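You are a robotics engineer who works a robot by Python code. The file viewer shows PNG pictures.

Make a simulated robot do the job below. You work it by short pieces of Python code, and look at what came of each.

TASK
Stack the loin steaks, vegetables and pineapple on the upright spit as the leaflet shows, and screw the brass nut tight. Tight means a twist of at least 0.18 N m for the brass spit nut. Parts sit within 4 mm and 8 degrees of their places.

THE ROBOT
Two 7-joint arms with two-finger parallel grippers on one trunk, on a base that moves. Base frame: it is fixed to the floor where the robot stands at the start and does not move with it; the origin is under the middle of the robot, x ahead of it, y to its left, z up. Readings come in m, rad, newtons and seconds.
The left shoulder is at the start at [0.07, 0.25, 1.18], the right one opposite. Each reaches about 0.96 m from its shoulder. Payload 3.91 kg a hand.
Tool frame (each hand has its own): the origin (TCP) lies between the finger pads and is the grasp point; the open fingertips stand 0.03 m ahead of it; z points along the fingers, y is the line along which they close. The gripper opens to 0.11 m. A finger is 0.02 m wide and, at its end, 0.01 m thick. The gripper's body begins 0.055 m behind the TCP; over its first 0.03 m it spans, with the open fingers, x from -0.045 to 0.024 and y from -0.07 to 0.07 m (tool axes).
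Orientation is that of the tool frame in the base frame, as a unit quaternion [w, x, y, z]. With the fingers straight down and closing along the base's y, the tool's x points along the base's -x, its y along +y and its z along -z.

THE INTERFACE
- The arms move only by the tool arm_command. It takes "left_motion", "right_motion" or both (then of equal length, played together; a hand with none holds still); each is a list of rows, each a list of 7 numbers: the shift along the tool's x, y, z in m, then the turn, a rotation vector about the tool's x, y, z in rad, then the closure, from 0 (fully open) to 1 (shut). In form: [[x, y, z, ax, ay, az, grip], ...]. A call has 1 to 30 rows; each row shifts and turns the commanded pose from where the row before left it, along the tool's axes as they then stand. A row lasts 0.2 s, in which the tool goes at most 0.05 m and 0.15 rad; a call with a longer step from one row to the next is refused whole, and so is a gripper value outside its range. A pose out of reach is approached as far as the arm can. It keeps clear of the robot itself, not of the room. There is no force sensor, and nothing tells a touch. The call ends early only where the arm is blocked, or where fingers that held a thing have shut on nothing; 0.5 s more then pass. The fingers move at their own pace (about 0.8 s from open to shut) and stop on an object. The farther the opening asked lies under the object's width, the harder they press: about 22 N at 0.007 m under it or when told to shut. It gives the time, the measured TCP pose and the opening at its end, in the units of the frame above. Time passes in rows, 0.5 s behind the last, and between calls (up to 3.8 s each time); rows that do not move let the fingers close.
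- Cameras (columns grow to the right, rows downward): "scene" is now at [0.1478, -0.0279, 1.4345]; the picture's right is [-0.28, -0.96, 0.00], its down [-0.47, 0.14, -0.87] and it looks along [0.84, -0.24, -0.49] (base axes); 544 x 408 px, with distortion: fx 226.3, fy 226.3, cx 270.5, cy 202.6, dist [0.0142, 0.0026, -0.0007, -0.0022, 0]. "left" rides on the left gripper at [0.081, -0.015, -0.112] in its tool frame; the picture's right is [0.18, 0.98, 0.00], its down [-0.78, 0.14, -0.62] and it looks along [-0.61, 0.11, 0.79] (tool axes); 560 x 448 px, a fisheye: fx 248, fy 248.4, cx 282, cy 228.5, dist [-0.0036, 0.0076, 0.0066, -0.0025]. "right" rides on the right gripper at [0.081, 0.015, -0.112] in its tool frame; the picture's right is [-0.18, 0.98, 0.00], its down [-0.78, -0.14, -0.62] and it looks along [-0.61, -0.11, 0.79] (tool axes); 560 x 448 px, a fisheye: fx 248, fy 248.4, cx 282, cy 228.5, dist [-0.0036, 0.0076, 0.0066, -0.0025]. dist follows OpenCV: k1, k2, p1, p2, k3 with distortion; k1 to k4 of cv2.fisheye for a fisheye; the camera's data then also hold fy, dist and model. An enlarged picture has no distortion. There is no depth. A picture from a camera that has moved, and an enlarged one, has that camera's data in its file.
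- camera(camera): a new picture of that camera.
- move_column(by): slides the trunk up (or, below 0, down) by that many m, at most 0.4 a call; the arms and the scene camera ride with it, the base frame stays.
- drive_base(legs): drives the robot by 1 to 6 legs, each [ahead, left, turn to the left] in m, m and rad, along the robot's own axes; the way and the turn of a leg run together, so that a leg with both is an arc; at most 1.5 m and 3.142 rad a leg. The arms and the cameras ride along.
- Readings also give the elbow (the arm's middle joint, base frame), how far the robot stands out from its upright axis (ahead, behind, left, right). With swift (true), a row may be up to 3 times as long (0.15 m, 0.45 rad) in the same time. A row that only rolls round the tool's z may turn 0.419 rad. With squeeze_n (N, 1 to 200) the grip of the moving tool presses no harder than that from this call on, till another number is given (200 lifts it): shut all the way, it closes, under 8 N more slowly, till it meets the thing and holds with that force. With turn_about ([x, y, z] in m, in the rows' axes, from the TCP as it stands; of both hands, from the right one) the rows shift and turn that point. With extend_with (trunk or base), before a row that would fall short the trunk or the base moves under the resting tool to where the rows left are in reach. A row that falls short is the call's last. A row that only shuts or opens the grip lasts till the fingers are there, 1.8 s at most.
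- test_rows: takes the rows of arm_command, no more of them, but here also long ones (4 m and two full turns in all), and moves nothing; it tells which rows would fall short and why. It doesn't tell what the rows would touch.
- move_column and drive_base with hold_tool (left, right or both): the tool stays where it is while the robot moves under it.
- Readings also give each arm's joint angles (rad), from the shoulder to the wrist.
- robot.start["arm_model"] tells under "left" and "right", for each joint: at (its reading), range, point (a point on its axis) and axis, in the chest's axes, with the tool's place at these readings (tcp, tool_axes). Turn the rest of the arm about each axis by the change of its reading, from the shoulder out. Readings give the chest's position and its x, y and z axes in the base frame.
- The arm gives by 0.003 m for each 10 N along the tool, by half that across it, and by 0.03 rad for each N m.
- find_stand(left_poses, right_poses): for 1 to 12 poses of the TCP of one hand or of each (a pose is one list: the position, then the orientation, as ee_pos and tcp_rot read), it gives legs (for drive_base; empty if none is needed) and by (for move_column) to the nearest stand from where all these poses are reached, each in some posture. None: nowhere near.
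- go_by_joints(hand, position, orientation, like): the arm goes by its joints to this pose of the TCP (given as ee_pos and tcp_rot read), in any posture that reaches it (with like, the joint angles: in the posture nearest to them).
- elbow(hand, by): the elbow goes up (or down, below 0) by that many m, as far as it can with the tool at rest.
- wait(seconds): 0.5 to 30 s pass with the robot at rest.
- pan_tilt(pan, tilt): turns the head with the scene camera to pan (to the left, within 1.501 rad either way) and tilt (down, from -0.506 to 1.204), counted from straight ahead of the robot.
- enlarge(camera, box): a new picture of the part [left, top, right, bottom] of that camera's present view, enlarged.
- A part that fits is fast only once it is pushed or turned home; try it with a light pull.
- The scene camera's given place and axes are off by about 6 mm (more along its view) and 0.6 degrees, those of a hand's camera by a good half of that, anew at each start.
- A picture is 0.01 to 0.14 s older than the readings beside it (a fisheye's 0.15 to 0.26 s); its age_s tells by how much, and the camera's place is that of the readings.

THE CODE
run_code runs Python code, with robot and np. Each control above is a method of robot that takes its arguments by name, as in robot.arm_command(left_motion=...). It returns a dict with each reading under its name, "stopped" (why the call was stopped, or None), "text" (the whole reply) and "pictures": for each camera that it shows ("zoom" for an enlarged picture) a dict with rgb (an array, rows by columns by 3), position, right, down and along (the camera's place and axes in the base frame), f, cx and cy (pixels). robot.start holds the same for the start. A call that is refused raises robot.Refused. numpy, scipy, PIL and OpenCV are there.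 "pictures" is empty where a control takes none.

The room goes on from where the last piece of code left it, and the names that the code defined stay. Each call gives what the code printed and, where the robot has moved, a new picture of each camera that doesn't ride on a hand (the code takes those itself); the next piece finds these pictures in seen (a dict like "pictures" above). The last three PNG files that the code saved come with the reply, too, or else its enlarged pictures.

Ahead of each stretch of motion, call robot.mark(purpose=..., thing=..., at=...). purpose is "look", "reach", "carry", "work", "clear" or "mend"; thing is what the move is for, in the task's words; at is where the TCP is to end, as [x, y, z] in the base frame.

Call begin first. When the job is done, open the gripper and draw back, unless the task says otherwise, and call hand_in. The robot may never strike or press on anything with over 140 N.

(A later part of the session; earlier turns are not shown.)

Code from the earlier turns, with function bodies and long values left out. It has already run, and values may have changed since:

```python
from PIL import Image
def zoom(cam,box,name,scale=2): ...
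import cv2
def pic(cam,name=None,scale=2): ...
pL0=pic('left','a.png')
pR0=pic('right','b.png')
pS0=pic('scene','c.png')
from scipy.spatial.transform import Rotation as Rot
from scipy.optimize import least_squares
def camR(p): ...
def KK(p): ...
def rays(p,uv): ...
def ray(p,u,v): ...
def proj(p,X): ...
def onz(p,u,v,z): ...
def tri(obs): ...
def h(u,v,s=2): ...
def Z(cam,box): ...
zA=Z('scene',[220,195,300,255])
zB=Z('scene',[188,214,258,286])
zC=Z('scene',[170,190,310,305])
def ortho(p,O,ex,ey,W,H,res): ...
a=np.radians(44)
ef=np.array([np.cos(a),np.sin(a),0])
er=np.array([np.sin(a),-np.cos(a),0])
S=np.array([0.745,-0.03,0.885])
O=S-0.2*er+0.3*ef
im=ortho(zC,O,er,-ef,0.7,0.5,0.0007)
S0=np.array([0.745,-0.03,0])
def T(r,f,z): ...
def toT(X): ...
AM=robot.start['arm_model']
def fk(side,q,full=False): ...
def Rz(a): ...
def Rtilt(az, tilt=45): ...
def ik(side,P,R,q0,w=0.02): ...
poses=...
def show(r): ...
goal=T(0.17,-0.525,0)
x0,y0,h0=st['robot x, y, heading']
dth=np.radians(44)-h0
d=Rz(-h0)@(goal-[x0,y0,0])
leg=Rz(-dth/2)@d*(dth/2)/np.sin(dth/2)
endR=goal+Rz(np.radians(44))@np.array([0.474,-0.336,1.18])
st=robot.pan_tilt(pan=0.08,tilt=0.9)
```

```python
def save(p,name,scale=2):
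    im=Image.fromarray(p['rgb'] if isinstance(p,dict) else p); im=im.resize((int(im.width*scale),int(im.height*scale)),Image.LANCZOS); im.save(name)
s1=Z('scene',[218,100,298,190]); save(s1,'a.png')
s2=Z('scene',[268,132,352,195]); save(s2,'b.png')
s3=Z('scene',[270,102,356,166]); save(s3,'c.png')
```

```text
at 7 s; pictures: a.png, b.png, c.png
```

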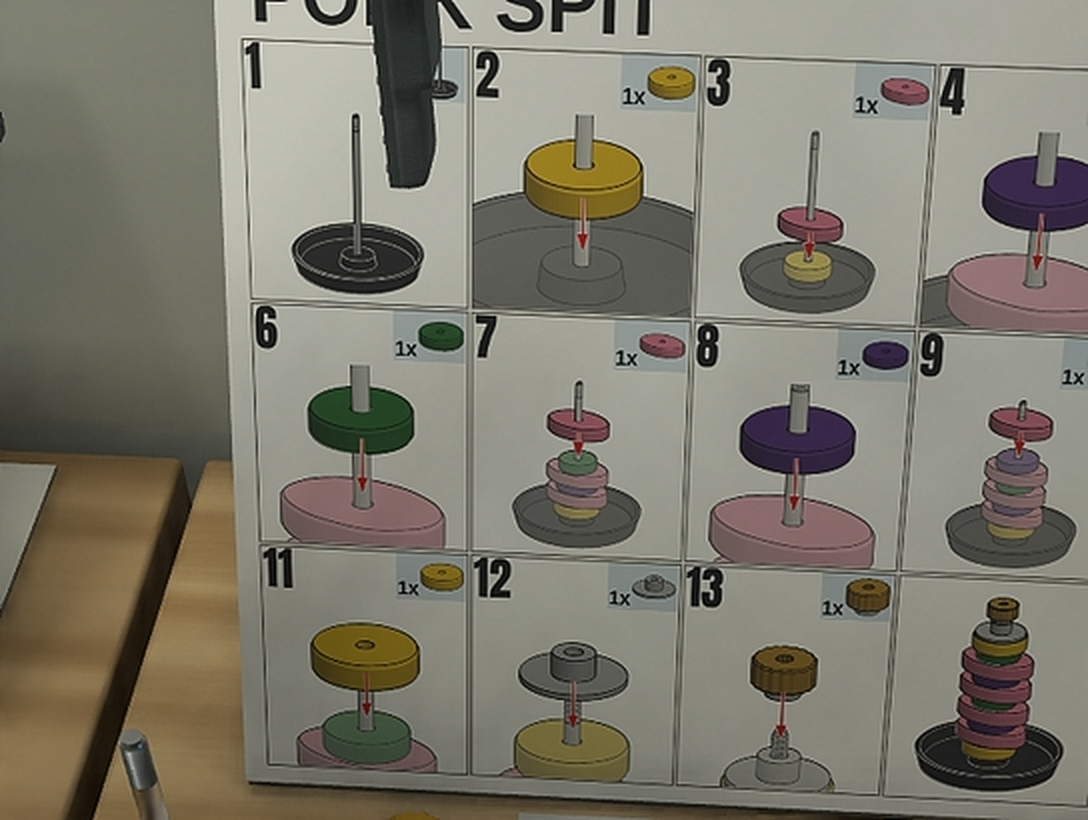

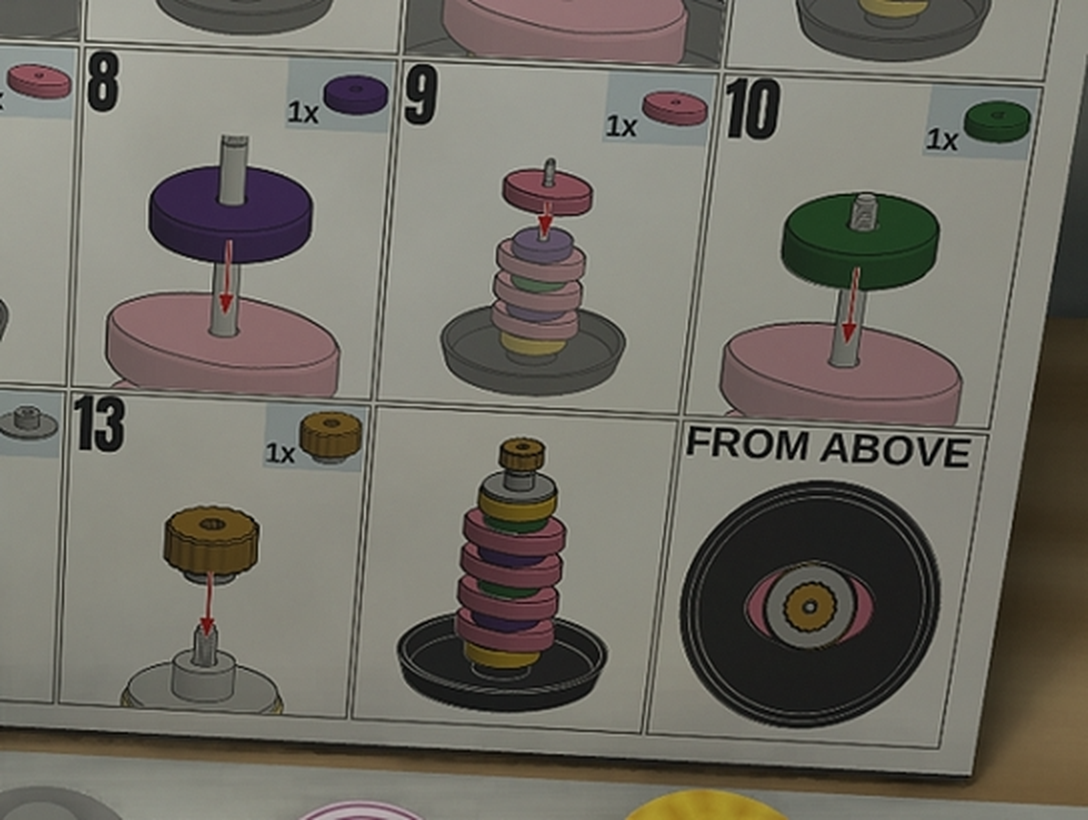

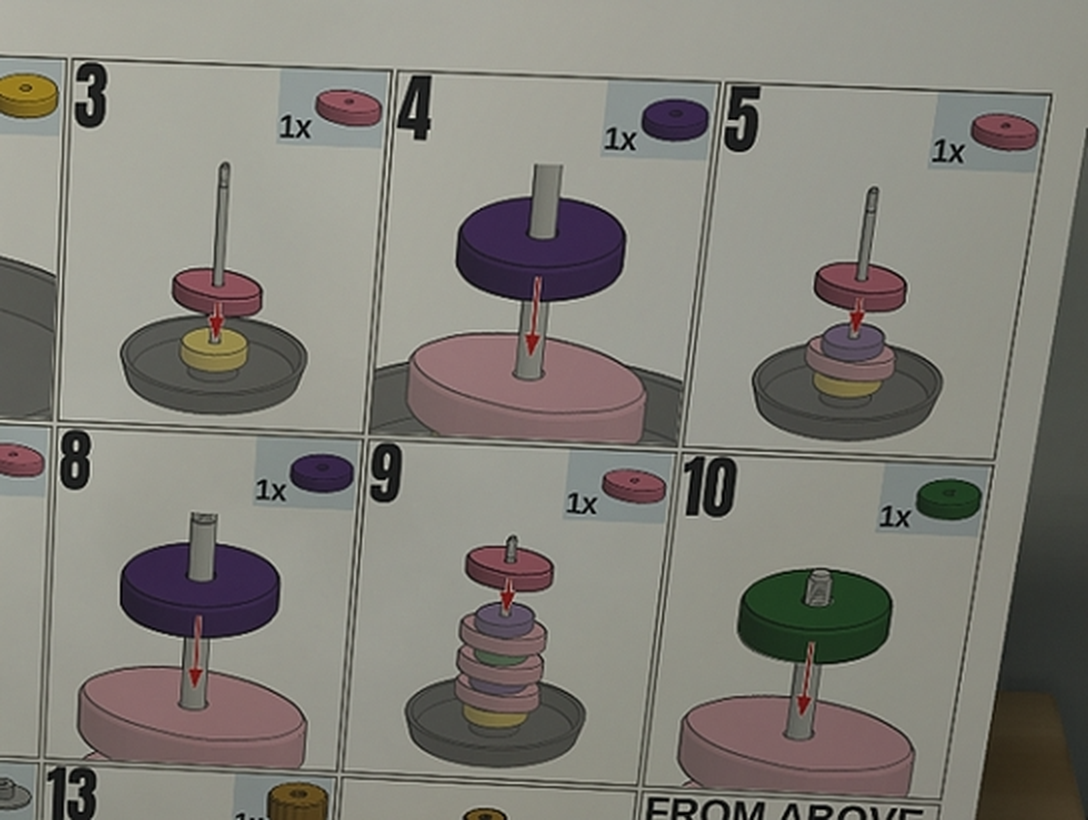

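```python
pL1=pic('left','a.png'); pR1=pic('right','b.png'); pS1=pic('scene')
s4=Z('scene',[190,170,380,275]); save(s4,'c.png')
```

```text
at 7 s; pictures: a.png, b.png, c.png
```

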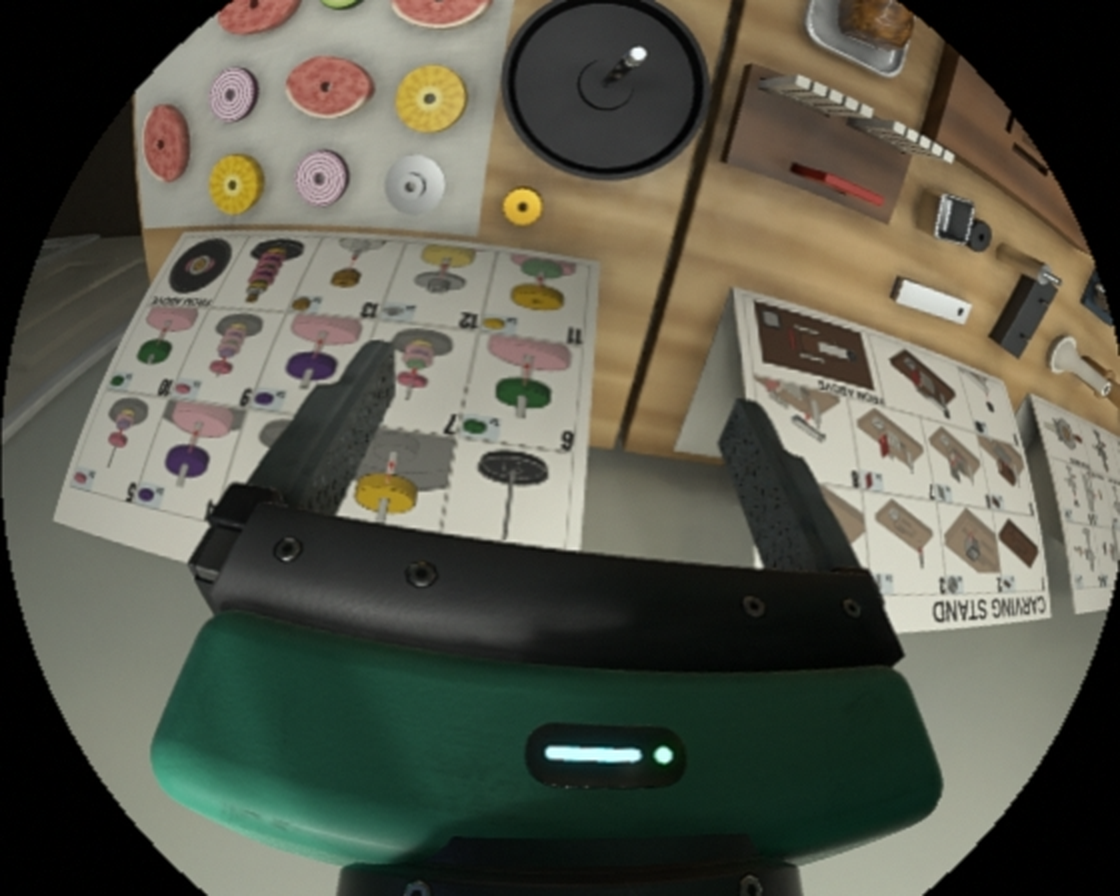

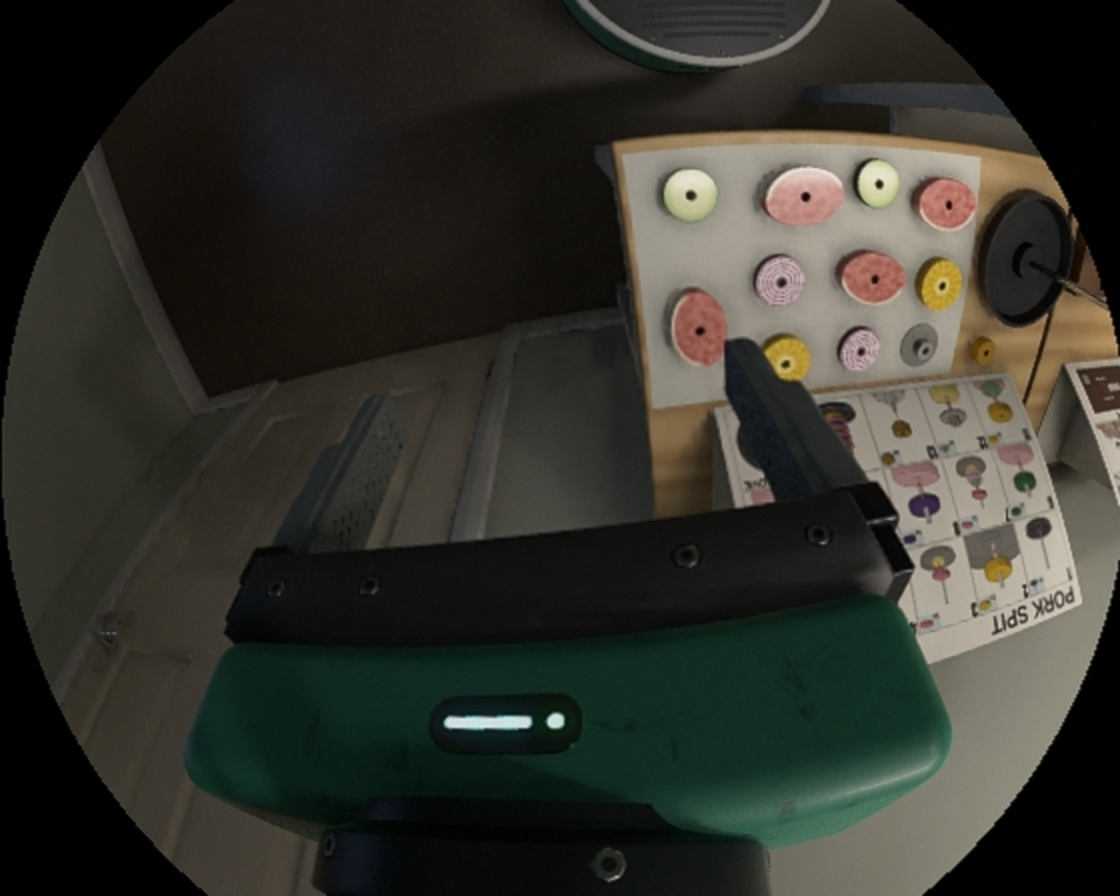

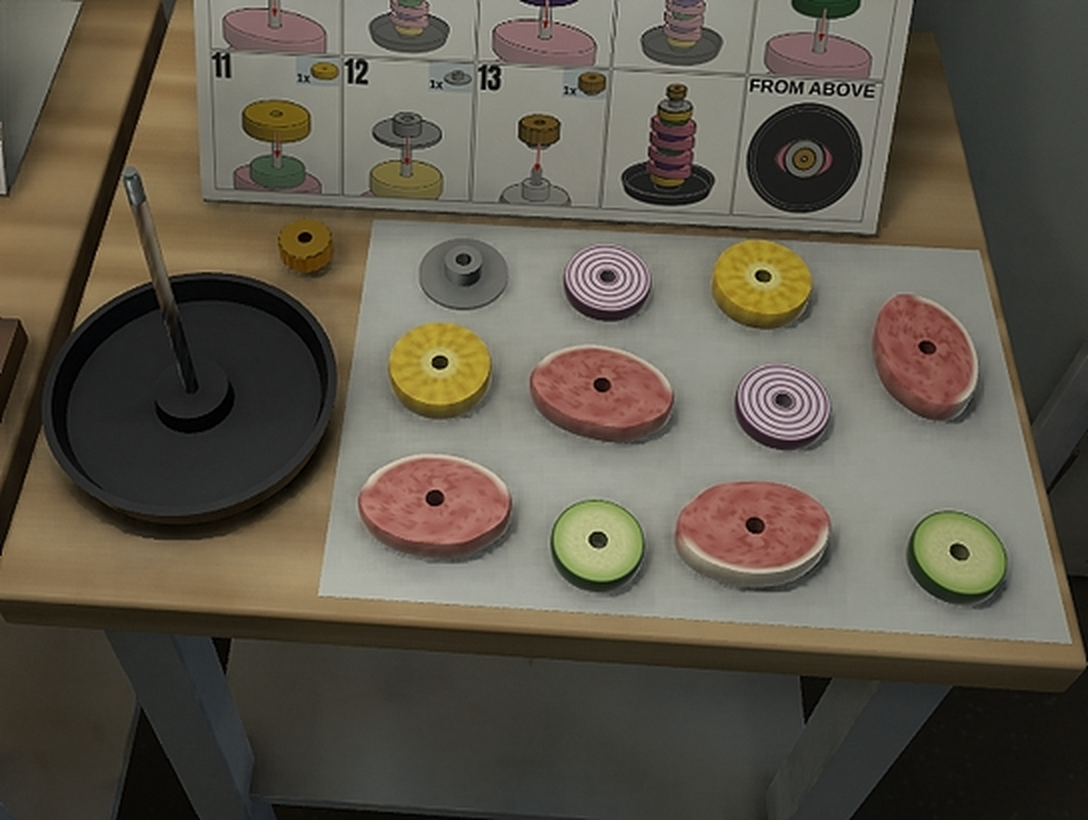

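```python
def zoomat(cam,pfull,X,w=None):
    H,W=pfull['rgb'].shape[:2]
    w=w or W/6; hh=w*H/W
    u,v=proj(pfull,X)[0]
    l=np.clip(u-w/2,0,W-w); t=np.clip(v-hh/2,0,H-hh)
    return Z(cam,[l,t,l+w,t+hh])
px={'P1':(439,362),'P2':(763,276),'O1':(607,276),'O2':(783,401),'Z1':(598,540),'Z2':(959,552),'S1':(435,498),'S2':(602,385),'S3':(755,525),'S4':(927,347),'W':(463,260),'N':(304,237)}
pxR={'P1':(942,286),'P2':(785,364),'O1':(861,351),'O2':(781,282),'Z1':(879,184),'Z2':(691,195),'S1':(949,205),'S2':(875,279),'S3':(806,197),'S4':(700,331),'W':(924,349),'N':(986,353)}
G={}
for k in px:
    G[k],e=tri([(s4,*h(*px[k])),(pR1,*h(*pxR[k]))]); print(k,toT(G[k]),e)
G['tip'],e=tri([(s4,*h(131,172)),(pL1,*h(638,53))]); print(toT(G['tip']),e)
ZZ={}
for cam,pf in (('scene',pS1),('left',pL1),('right',pR1)):
    tiles=[]
    for k in G:
        u,v=proj(pf,G[k])[0]
        if v<5 or u>550: tiles.append(np.zeros((250,250,3),np.uint8)); continue
        z=zoomat(cam,pf,G[k]); ZZ[cam,k]=z
        tiles.append(ortho(z,G[k]-0.05*er+0.05*ef,er,-ef,0.1001,0.1001,0.0004))
    while len(tiles)<16: tiles.append(np.zeros((250,250,3),np.uint8))
    save(np.vstack([np.hstack(tiles[i*4:i*4+4]) for i in range(4)]),cam+'.png',1)
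print({k:v for k,v in ZZ['right','P1'].items() if k!='rgb'},ZZ['right','P1']['rgb'].shape)
print({k:v for k,v in pR1.items() if k!='rgb'})
```

```text
P1 [0.1303 0.0354 0.8685] [0.002, 0.002]
P2 [0.3208 0.1119 0.8667] [0.0029, 0.0029]
O1 [0.227  0.1088 0.863 ] [0.0027, 0.0027]
O2 [0.3262 0.0234 0.8642] [0.003, 0.003]
Z1 [ 0.2219 -0.0712  0.8674] [0.0021, 0.0021]
Z2 [ 0.408  -0.0672  0.8692] [0.003, 0.003]
S1 [ 0.1353 -0.0541  0.8714] [0.0017, 0.0017]
S2 [0.2235 0.024  0.8704] [0.0023, 0.0023]
S3 [ 0.3031 -0.0598  0.8722] [0.0024, 0.0024]
S4 [0.4108 0.0624 0.8697] [0.0033, 0.0033]
W [0.139  0.1133 0.8655] [0.0029, 0.0029]
N [0.0404 0.1209 0.8729] [0.0013, 0.0013]
[ 0.0011 -0.0025  1.059 ] [0.0025, 0.0025]
{'position': array([ 0.994 , -0.4899,  1.2927]), 'right': array([-0.5482,  0.8364, -0.0003]), 'down': array([0.66  , 0.4328, 0.614 ]), 'along': array([ 0.5137,  0.3364, -0.7893]), 'f': 605.8, 'cx': -398.4, 'cy': 594.0, 'age_s': 0.191} (560, 560, 3)
{'position': array([ 0.994 , -0.4899,  1.2927]), 'right': array([-0.5482,  0.8364, -0.0003]), 'down': array([0.66  , 0.4328, 0.614 ]), 'along': array([ 0.5137,  0.3364, -0.7893]), 'f': 248.0, 'cx': 282.0, 'cy': 228.5, 'fy': 248.4, 'dist': array([-0.0036,  0.0076,  0.0066, -0.0025]), 'model': 'fisheye', 'age_s': 0.191}
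at 7 s; pictures: scene.png, left.png, right.png
```

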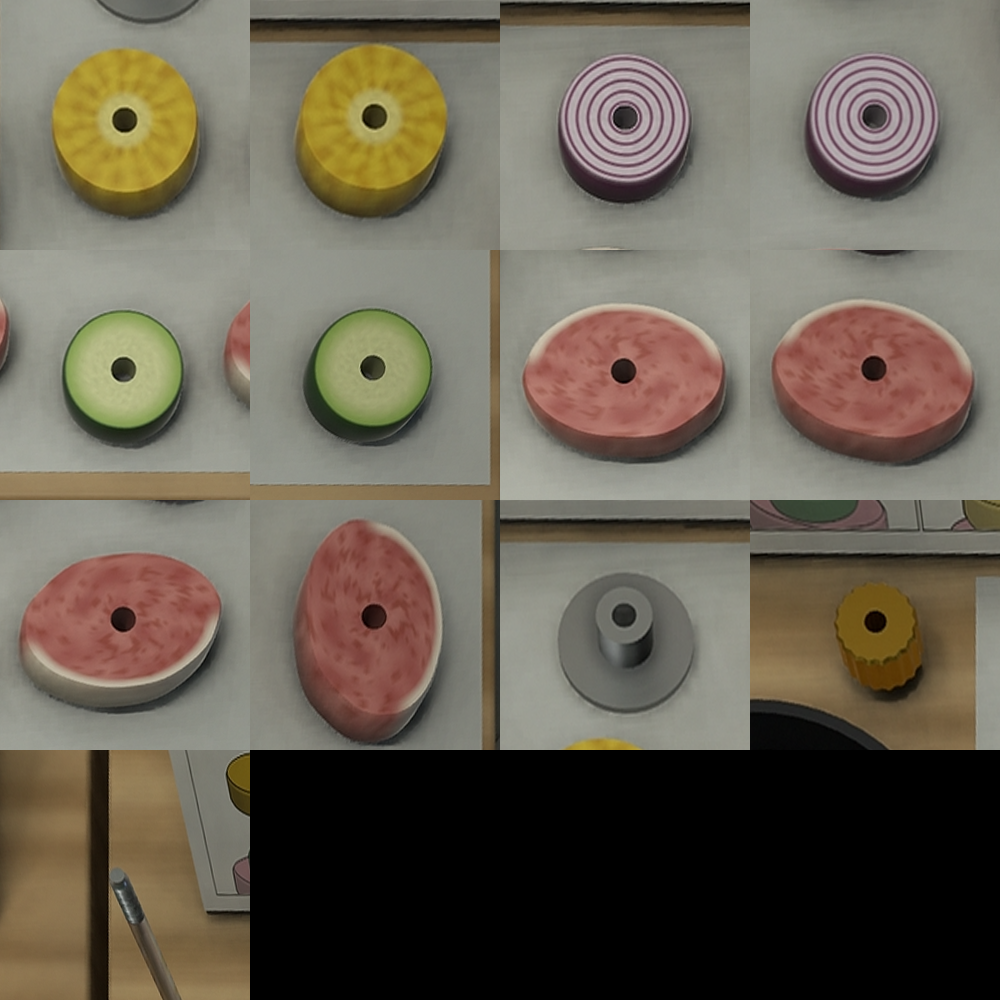

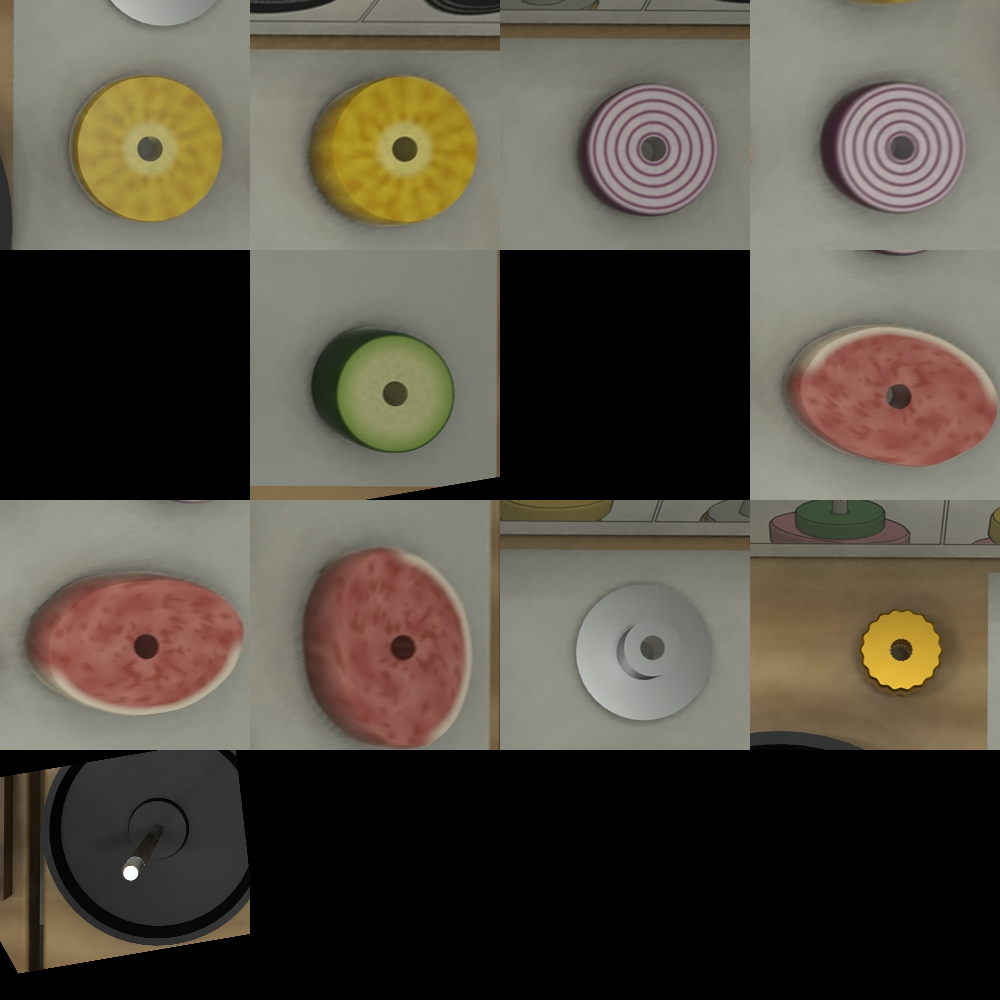

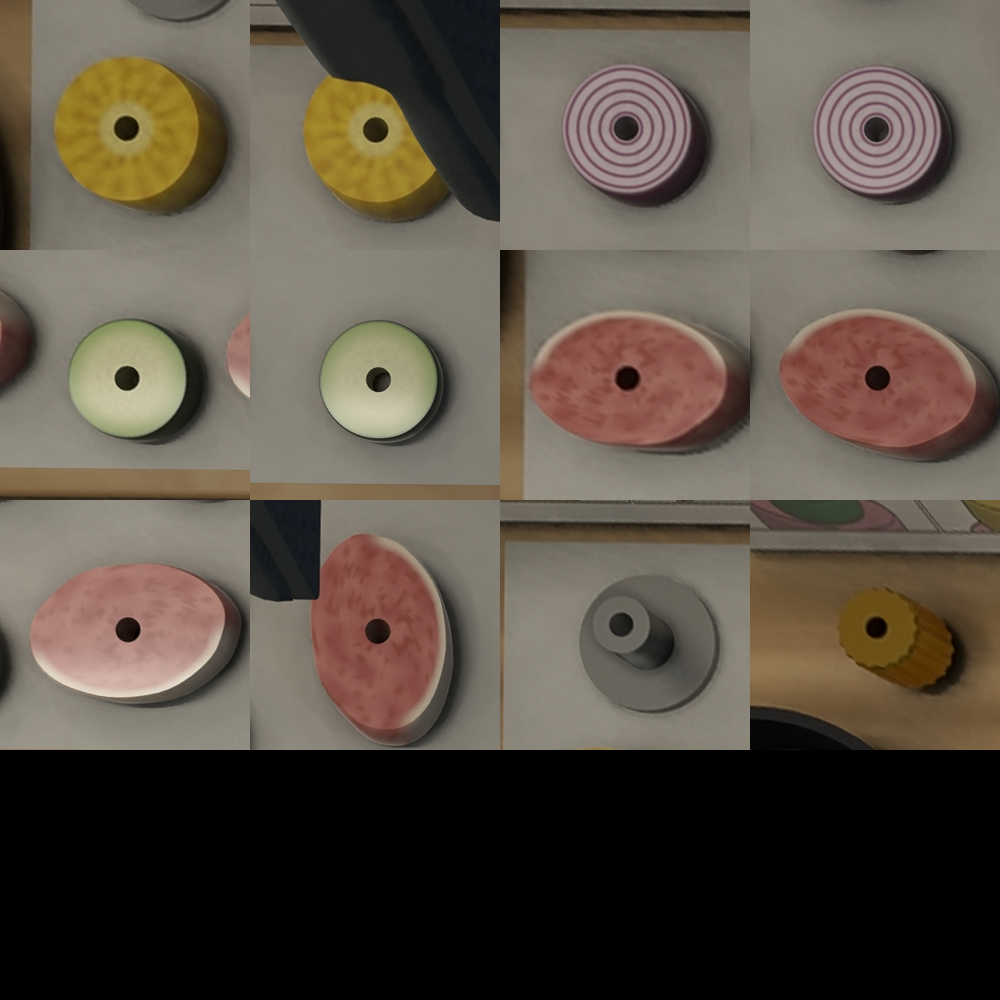

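```python
from scipy.ndimage import map_coordinates, gaussian_filter
def fitcircle(im,c,r0,rng,sign=1,angs=None,iters=3):
    g=gaussian_filter(im.astype(float).sum(2) if im.ndim==3 else im.astype(float),1.0)
    angs=np.linspace(0,2*np.pi,90,endpoint=False) if angs is None else angs
    c=np.array(c,float)
    for it in range(iters):
        rs=np.arange(r0-rng,r0+rng,0.25)
        v=map_coordinates(g,[c[1]+np.outer(np.sin(angs),rs),c[0]+np.outer(np.cos(angs),rs)],order=3,mode='nearest')
        d=np.gradient(v,axis=1); d=np.abs(d) if sign==0 else d*sign
        rr=rs[d.argmax(1)]; P=c+np.stack([rr*np.cos(angs),rr*np.sin(angs)],1)
        s=least_squares(lambda x:np.hypot(*(P-x[:2]).T)-x[2],[*c,r0],loss='cauchy',f_scale=1.0)
        c=s.x[:2]; r0=s.x[2]; rng=max(rng*0.6,4)
    return c,r0,np.median(np.abs(s.fun))
def findhole(z,X,rad=0.0048,search=0.02,sign=1,res=0.0001,ret=False):
    half=search+rad*1.6
    O=X-half*er+half*ef; im=ortho(z,O,er,-ef,2*half,2*half,res)
    g=im.astype(np.float32).sum(2); R=rad/res; n=int(R*1.5)
    yy,xx=np.mgrid[-n:n+1,-n:n+1]; rr=np.hypot(xx,yy)
    k=np.where(rr<R*.95,-1/(rr<R*.95).sum(),0)+np.where((rr>R*1.05)&(rr<R*1.5),1/((rr>R*1.05)&(rr<R*1.5)).sum(),0)
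    sc=cv2.filter2D(g,-1,(k*sign).astype(np.float32)); sc[:n]=sc[-n:]=-1e9; sc[:,:n]=sc[:,-n:]=-1e9
    v,u=np.unravel_index(sc.argmax(),sc.shape)
    c,r,e=fitcircle(im,(u,v),R,R*0.25,sign)
    Xh=O+c[0]*res*er-c[1]*res*ef
    if ret:
        im=im.copy(); cv2.circle(im,(int(c[0]*16),int(c[1]*16)),int(r*16),(0,255,255),1,cv2.LINE_AA,4); return Xh,r*res,e*res,im
    return Xh,r*res,e*res
VIEWS={}; OBS=[]
def addobs(view,cam,p,name,X=None,uv=None,sig=0.0005,stand=1):
    if view not in VIEWS:
        U,_,Vt=np.linalg.svd(camR(p)); VIEWS[view]=dict(cam=cam,pos=np.array(p['position']),R=U@Vt,stand=stand)
    d=(X-p['position']) if X is not None else ray(p,*uv)
    d=np.linalg.solve(camR(p),d); d/=np.linalg.norm(d)
    OBS.append((view,name,d,sig))
for (cam,k),z in ZZ.items():
    if k=='tip': continue
    Xh,r,e=findhole(z,G[k],rad=0.0043 if k=='N' else 0.0048,search=0.014)
    print(cam,k,toT(Xh),round(r*1e3,2),round(e*1e3,3))
    if e<0.00015: addobs(cam+'1',cam,z,k,X=Xh)
Xh,r,e,im1=findhole(ZZ['left','tip'],G['tip'],rad=0.003,search=0.006,sign=-1,ret=True); print(toT(Xh),r,e); addobs('left1','left',ZZ['left','tip'],'tip',X=Xh)
save(ZZ['scene','tip'],'a.png'); 
zt=zoomat('left',pL1,T(0.003,0.0,1.0),w=60); save(zt,'b.png'); print(zt['f'])
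zf=Z('right',[345,155,405,215]); save(zf,'c.png')
```

```text
scene P1 [0.13   0.0375 0.8685] 5.0 0.02
scene P2 [0.3205 0.1154 0.8667] 5.02 0.036
scene O1 [0.2269 0.1119 0.863 ] 4.94 0.042
scene O2 [0.3258 0.027  0.8642] 4.91 0.032
scene Z1 [ 0.2212 -0.0689  0.8674] 5.01 0.031
scene Z2 [ 0.4069 -0.0641  0.8692] 4.99 0.032
scene S1 [ 0.1346 -0.0523  0.8714] 5.02 0.03
scene S2 [0.2229 0.0268 0.8704] 5.02 0.031
scene S3 [ 0.3022 -0.0573  0.8722] 5.01 0.031
scene S4 [0.4102 0.066  0.8697] 5.02 0.034
scene W [0.1384 0.1173 0.8655] 4.84 0.033
scene N [0.0404 0.1224 0.8729] 4.4 0.049
left P1 [0.1401 0.026  0.8685] 5.06 0.019
left P2 [0.3326 0.1024 0.8667] 5.03 0.018
left O1 [0.2383 0.0994 0.863 ] 5.0 0.016
left O2 [0.3368 0.0145 0.8642] 4.79 0.101
left Z2 [ 0.4159 -0.0745  0.8692] 4.99 0.031
left S2 [0.2328 0.0156 0.8704] 5.03 0.03
left S3 [ 0.3115 -0.0682  0.8722] 4.99 0.047
left S4 [0.4218 0.0536 0.8697] 5.0 0.061
left W [0.1498 0.1043 0.8655] 4.89 0.009
left N [0.0507 0.1111 0.8729] 4.44 0.057
right P1 [0.1307 0.0342 0.8685] 4.97 0.045
right P2 [0.3209 0.1101 0.8667] 5.03 0.029
right O1 [0.2273 0.1077 0.863 ] 4.94 0.035
right O2 [0.3266 0.0218 0.8642] 4.98 0.019
right Z1 [ 0.2225 -0.0724  0.8674] 4.96 0.033
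right Z2 [ 0.4092 -0.0688  0.8692] 4.97 0.008
right S1 [ 0.1362 -0.0553  0.8714] 4.87 0.095
right S2 [0.2243 0.0229 0.8704] 4.99 0.018
right S3 [ 0.3041 -0.0615  0.8722] 4.98 0.018
right S4 [0.4117 0.0602 0.8697] 5.02 0.019
right W [0.1373 0.1136 0.8655] 4.83 0.033
right N [0.0408 0.1199 0.8729] 4.37 0.079
[ 0.0032 -0.0015  1.059 ] 0.0029848311156334254 2.4525618045033327e-05
1359.6
at 7 s; pictures: a.png, b.png, c.png
```

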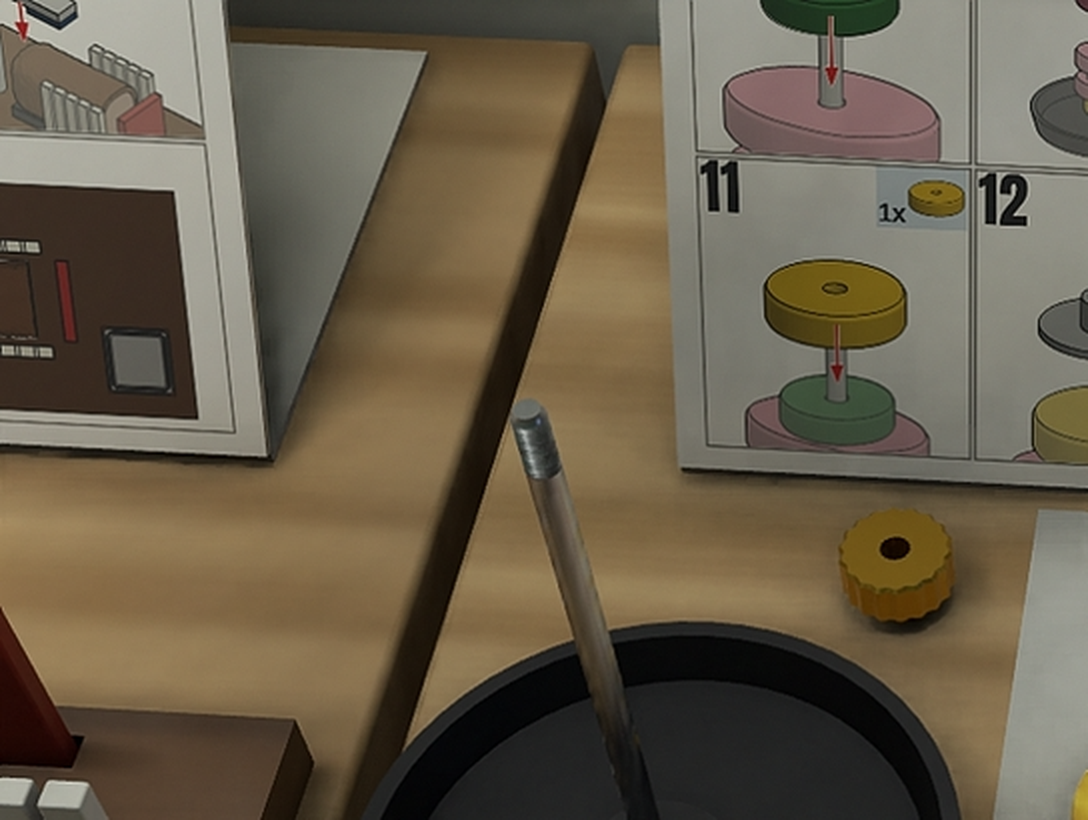

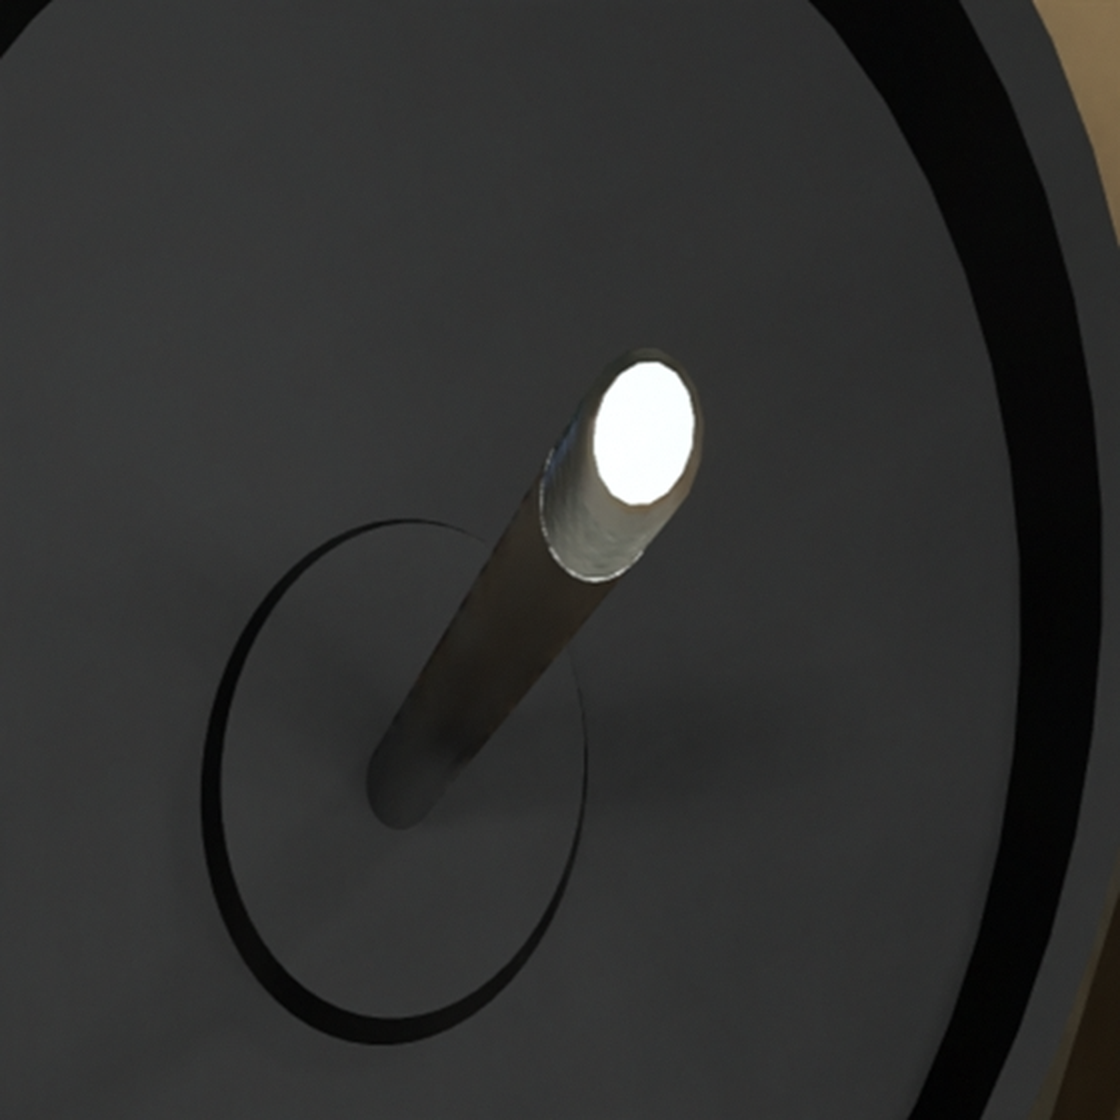

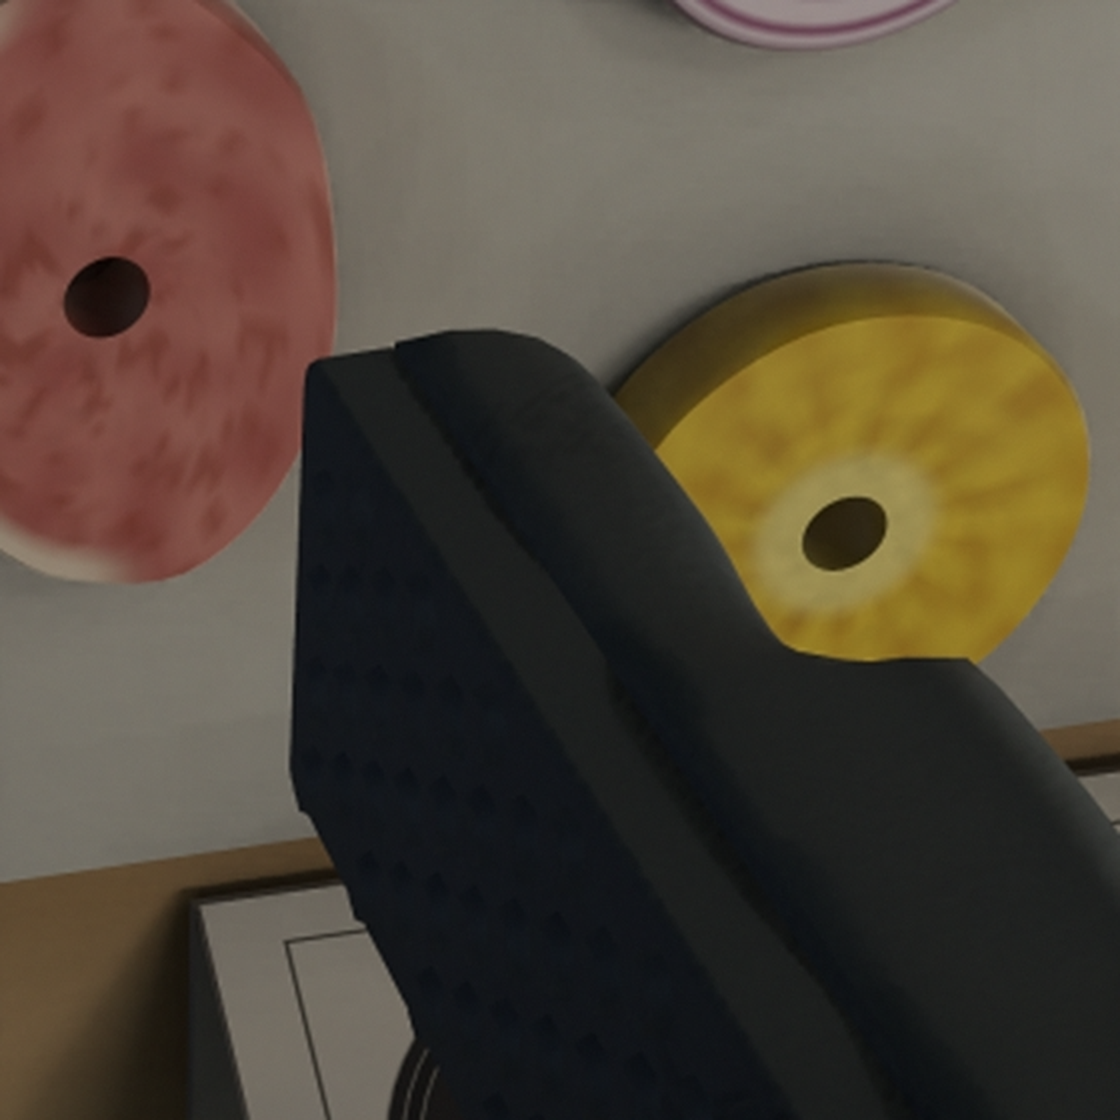

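```python
addobs('scene1','scene',ZZ['scene','tip'],'tip',uv=h(527,409))
pA={'P1':(236,601),'P2':(388,239),'O1':(235,381),'O2':(609,309),'Z1':(701,553),'Z2':(951,264),'S1':(498,688),'S2':(440,448),'S3':(794,399),'S4':(636,159),'W':(48,508)}
for k,uv in pA.items():
    X=onz(zA,*h(*uv),G[k][2]); Xh,r,e=findhole(zA,X,search=0.003); addobs('scene0','scene',zA,k,X=Xh,stand=0)
addobs('scene0','scene',zB,'N',uv=h(343,340),stand=0); addobs('scene0','scene',zB,'tip',uv=h(443,68),stand=0)
addobs('left0','left',pL0,'S1',uv=h(182,384),sig=0.002,stand=0); addobs('left0','left',pL0,'P1',uv=h(246,439),sig=0.002,stand=0);addobs('left0','left',pL0,'Z2',uv=h(111,485),sig=0.003,stand=0)
CAL={c:np.zeros(6) for c in ('scene','left','right')}; VADJ={}
PRI={'scene':np.r_[.006,.006,.009,[np.radians(.6)]*3],'left':np.r_[.0035,.0035,.005,[np.radians(.35)]*3],'right':np.r_[.0035,.0035,.005,[np.radians(.35)]*3]}
SAMEZ=[('P1','P2'),('O1','O2'),('Z1','Z2'),('S1','S2'),('S1','S3'),('S1','S4'),('S2','S4')]
def BA(vs=(0.0005,0.0015),verbose=True):
    names=sorted({o[1] for o in OBS}); views=list(VIEWS); cams=list(CAL)
    x0=np.concatenate([CAL[c] for c in cams]+[np.zeros(3)]+[np.zeros(6)]*len(views)+[G[n] for n in names])
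    iv={v:21+6*i for i,v in enumerate(views)}; ip={n:21+6*len(views)+3*i for i,n in enumerate(names)}
    ov=np.array([views.index(o[0]) for o in OBS]); op=np.array([ip[o[1]] for o in OBS]); od=np.array([o[2] for o in OBS]); osg=np.array([o[3] for o in OBS])
    def f(x):
        Rs=[];Ps=[];res=[]
        for v in views:
            V=VIEWS[v]; c=x[cams.index(V['cam'])*6:][:6]+x[iv[v]:iv[v]+6]
            R=V['R']@Rot.from_rotvec(c[3:]).as_matrix(); P=V['pos']+V['R']@c[:3]
            if V['stand']==0: R=Rz(x[20])@R; P=Rz(x[20])@P+[x[18],x[19],0]
            Rs.append(R);Ps.append(P); res.append(x[iv[v]:iv[v]+6]/np.repeat(vs,3))
        Rs=np.array(Rs);Ps=np.array(Ps)
        d=np.einsum('nji,nj->ni',Rs[ov],x[op[:,None]+np.arange(3)]-Ps[ov]); d/=np.linalg.norm(d,axis=1,keepdims=True)
        res.insert(0,((d-od)/osg[:,None]).ravel())
        for i,c in enumerate(cams): res.append(x[i*6:i*6+6]/PRI[c])
        res.append(x[18:21]/[0.01,0.01,0.01])
        res.append([(x[ip[a]+2]-x[ip[b]+2])/0.0002 for a,b in SAMEZ])
        res.append((x[21+6*len(views):]-x0[21+6*len(views):])/0.1)
        return np.concatenate(res)
    s=least_squares(f,x0,x_scale=0.001); x=s.x; sd=np.sqrt(np.diag(np.linalg.inv(s.jac.T@s.jac)))
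    for i,c in enumerate(cams):
        CAL[c]=x[i*6:i*6+6]; print(c,(CAL[c]*1e3).round(1),'+-',(sd[i*6:i*6+6]*1e3).round(1))
    print('odo',x[18:21],'cost',2*s.cost,'n',len(OBS)*2-3*len(names))
    for v in views: VADJ[v]=x[iv[v]:iv[v]+6]
    for n in names:
        G[n]=x[ip[n]:ip[n]+3]
        if verbose: print(n,toT(G[n]),(sd[ip[n]:ip[n]+3]*1e3).round(1))
    rr=np.linalg.norm(s.fun[:3*len(OBS)].reshape(-1,3),axis=1)
    print('big',[(o[0],o[1],round(r,1)) for o,r in zip(OBS,rr) if r>2.5])
    if verbose:
        for v in views: print(v,(VADJ[v]*1e3).round(1))
BA()
def C(p,cam,view=None):
    c=CAL[cam]+(VADJ[view] if view in VADJ else 0); U,_,Vt=np.linalg.svd(camR(p)); R0=U@Vt
    R=R0@Rot.from_rotvec(c[3:]).as_matrix(); q=dict(p); q['position']=p['position']+R0@c[:3]; q['right'],q['down'],q['along']=R.T
    return q
```

```text
scene [2.4 2.9 3.6 1.7 6.2 2.8] +- [2.8 2.7 3.1 2.2 3.6 2.8]
left [-0.8  0.7  2.3 -2.2  0.3  0.4] +- [2.7 2.6 3.1 2.6 3.2 3.1]
right [ 2.   1.4 -0.2  1.6  0.9 -4.1] +- [2.8 2.4 3.  3.3 3.3 3.2]
odo [ 0.0014  0.0002 -0.    ] cost 10.170761069630238 n 65
N [0.0505 0.112  0.8833] [2.6 3.4 4.6]
O1 [0.2325 0.1006 0.8744] [2.7 2.8 4.6]
O2 [0.3288 0.018  0.8743] [2.7 2.4 4.6]
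P1 [0.1375 0.0293 0.8783] [2.4 2.8 4.6]
P2 [0.3237 0.1033 0.8783] [3.  2.6 4.6]
S1 [ 0.1413 -0.0576  0.8793] [2.3 2.5 4.5]
S2 [0.2282 0.019  0.8793] [2.5 2.6 4.5]
S3 [ 0.3058 -0.063   0.8793] [2.4 2.3 4.5]
S4 [0.4118 0.056  0.8793] [3.1 2.5 4.5]
W [0.1462 0.1051 0.8783] [2.6 3.  4.6]
Z1 [ 0.226  -0.0742  0.8753] [2.3 2.4 4.6]
Z2 [ 0.409  -0.0696  0.8753] [2.7 2.4 4.6]
tip [0.0032 0.0003 1.0536] [2.4 3.1 3.7]
big []
scene1 [-0.1  0.1  0.   0.  -0.3  0.2]
left1 [-0.1 -0.   0.   0.1 -0.2 -0.1]
right1 [ 0.   0.  -0.   0.1  0.1 -0.2]
scene0 [ 0.1 -0.1 -0.   0.   0.4 -0.1]
left0 [ 0.1  0.   0.  -0.3  0.2  0.2]
at 7 s; pictures: none, as the robot has not moved
```

```python
def pose(side,r=None):
    r=r or st; q=r[side+'_tcp_rot']
    return np.array(r[side+'_ee_pos'],float),Rot.from_quat([q[1],q[2],q[3],q[0]]).as_matrix()
print(repr(st['right_tcp_rot']),repr(st['right_ee_pos']))
P,R=pose('right')
print(R.T@(pR1['position']-P)); print(R.T@camR(pR1)); P_,R_=pose('right',robot.start); print(R_.T@(pR0['position']-P_)); print(R_.T@camR(pR0))
def intool_y(p,uv,y):
    o=R.T@(p['position']-P); d=R.T@ray(p,*uv); return o+d*(y-o[1])/d[1]
for uv in [(308,372),(322,362),(292,775),(302,808),(418,1040),(788,1118),(560,750)]:
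    print(uv,intool_y(zf,h(*uv),0.055),intool_y(C(zf,'right'),h(*uv),0.055))
zf2=Z('right',[160,185,220,245]); save((np.clip(zf2['rgb']*2.2,0,255)).astype(np.uint8),'a.png')
tiles=[];ZC={}
for nm,X in (('c1',T(0.088,0.137,0.863)),('c2',T(0.443,-0.113,0.863))):
  row=[]
  for cam,pf in (('scene',pS1),('left',pL1),('right',pR1)):
    z=zoomat(cam,pf,X); ZC[cam,nm]=z
    im=ortho(C(z,cam,cam+'1'),X-0.015*er+0.015*ef,er,-ef,0.03001,0.03001,0.0001); row.append(im)
  tiles.append(np.hstack(row))
save(np.vstack(tiles),'b.png',1)
```

```text
[-0.002, -0.369, 0.929, 0.001] [1.0617, -0.4447, 1.1811]
[ 0.0806  0.0139 -0.1113]
[[-0.1751 -0.7753 -0.6069]
 [ 0.9846 -0.136  -0.1104]
 [ 0.0031 -0.6168  0.7871]]
[ 0.0811  0.0144 -0.1123]
[[-0.1793 -0.7758 -0.605 ]
 [ 0.9838 -0.1411 -0.1106]
 [ 0.0004 -0.615   0.7885]]
(308, 372) [0.0053 0.055  0.0371] [0.0077 0.055  0.0297]
(322, 362) [0.0067 0.055  0.035 ] [0.009  0.055  0.0277]
(292, 775) [-0.0147  0.055   0.0374] [-0.0112  0.055   0.0297]
(302, 808) [-0.0154  0.055   0.0355] [-0.0119  0.055   0.028 ]
(418, 1040) [-0.0157  0.055   0.0173] [-0.0121  0.055   0.0105]
(788, 1118) [ 0.0059  0.055  -0.018 ] [ 0.0083  0.055  -0.0232]
(560, 750) [0.0061 0.055  0.0039] [ 0.0085  0.055  -0.0022]
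at 7 s; pictures: a.png, b.png
```

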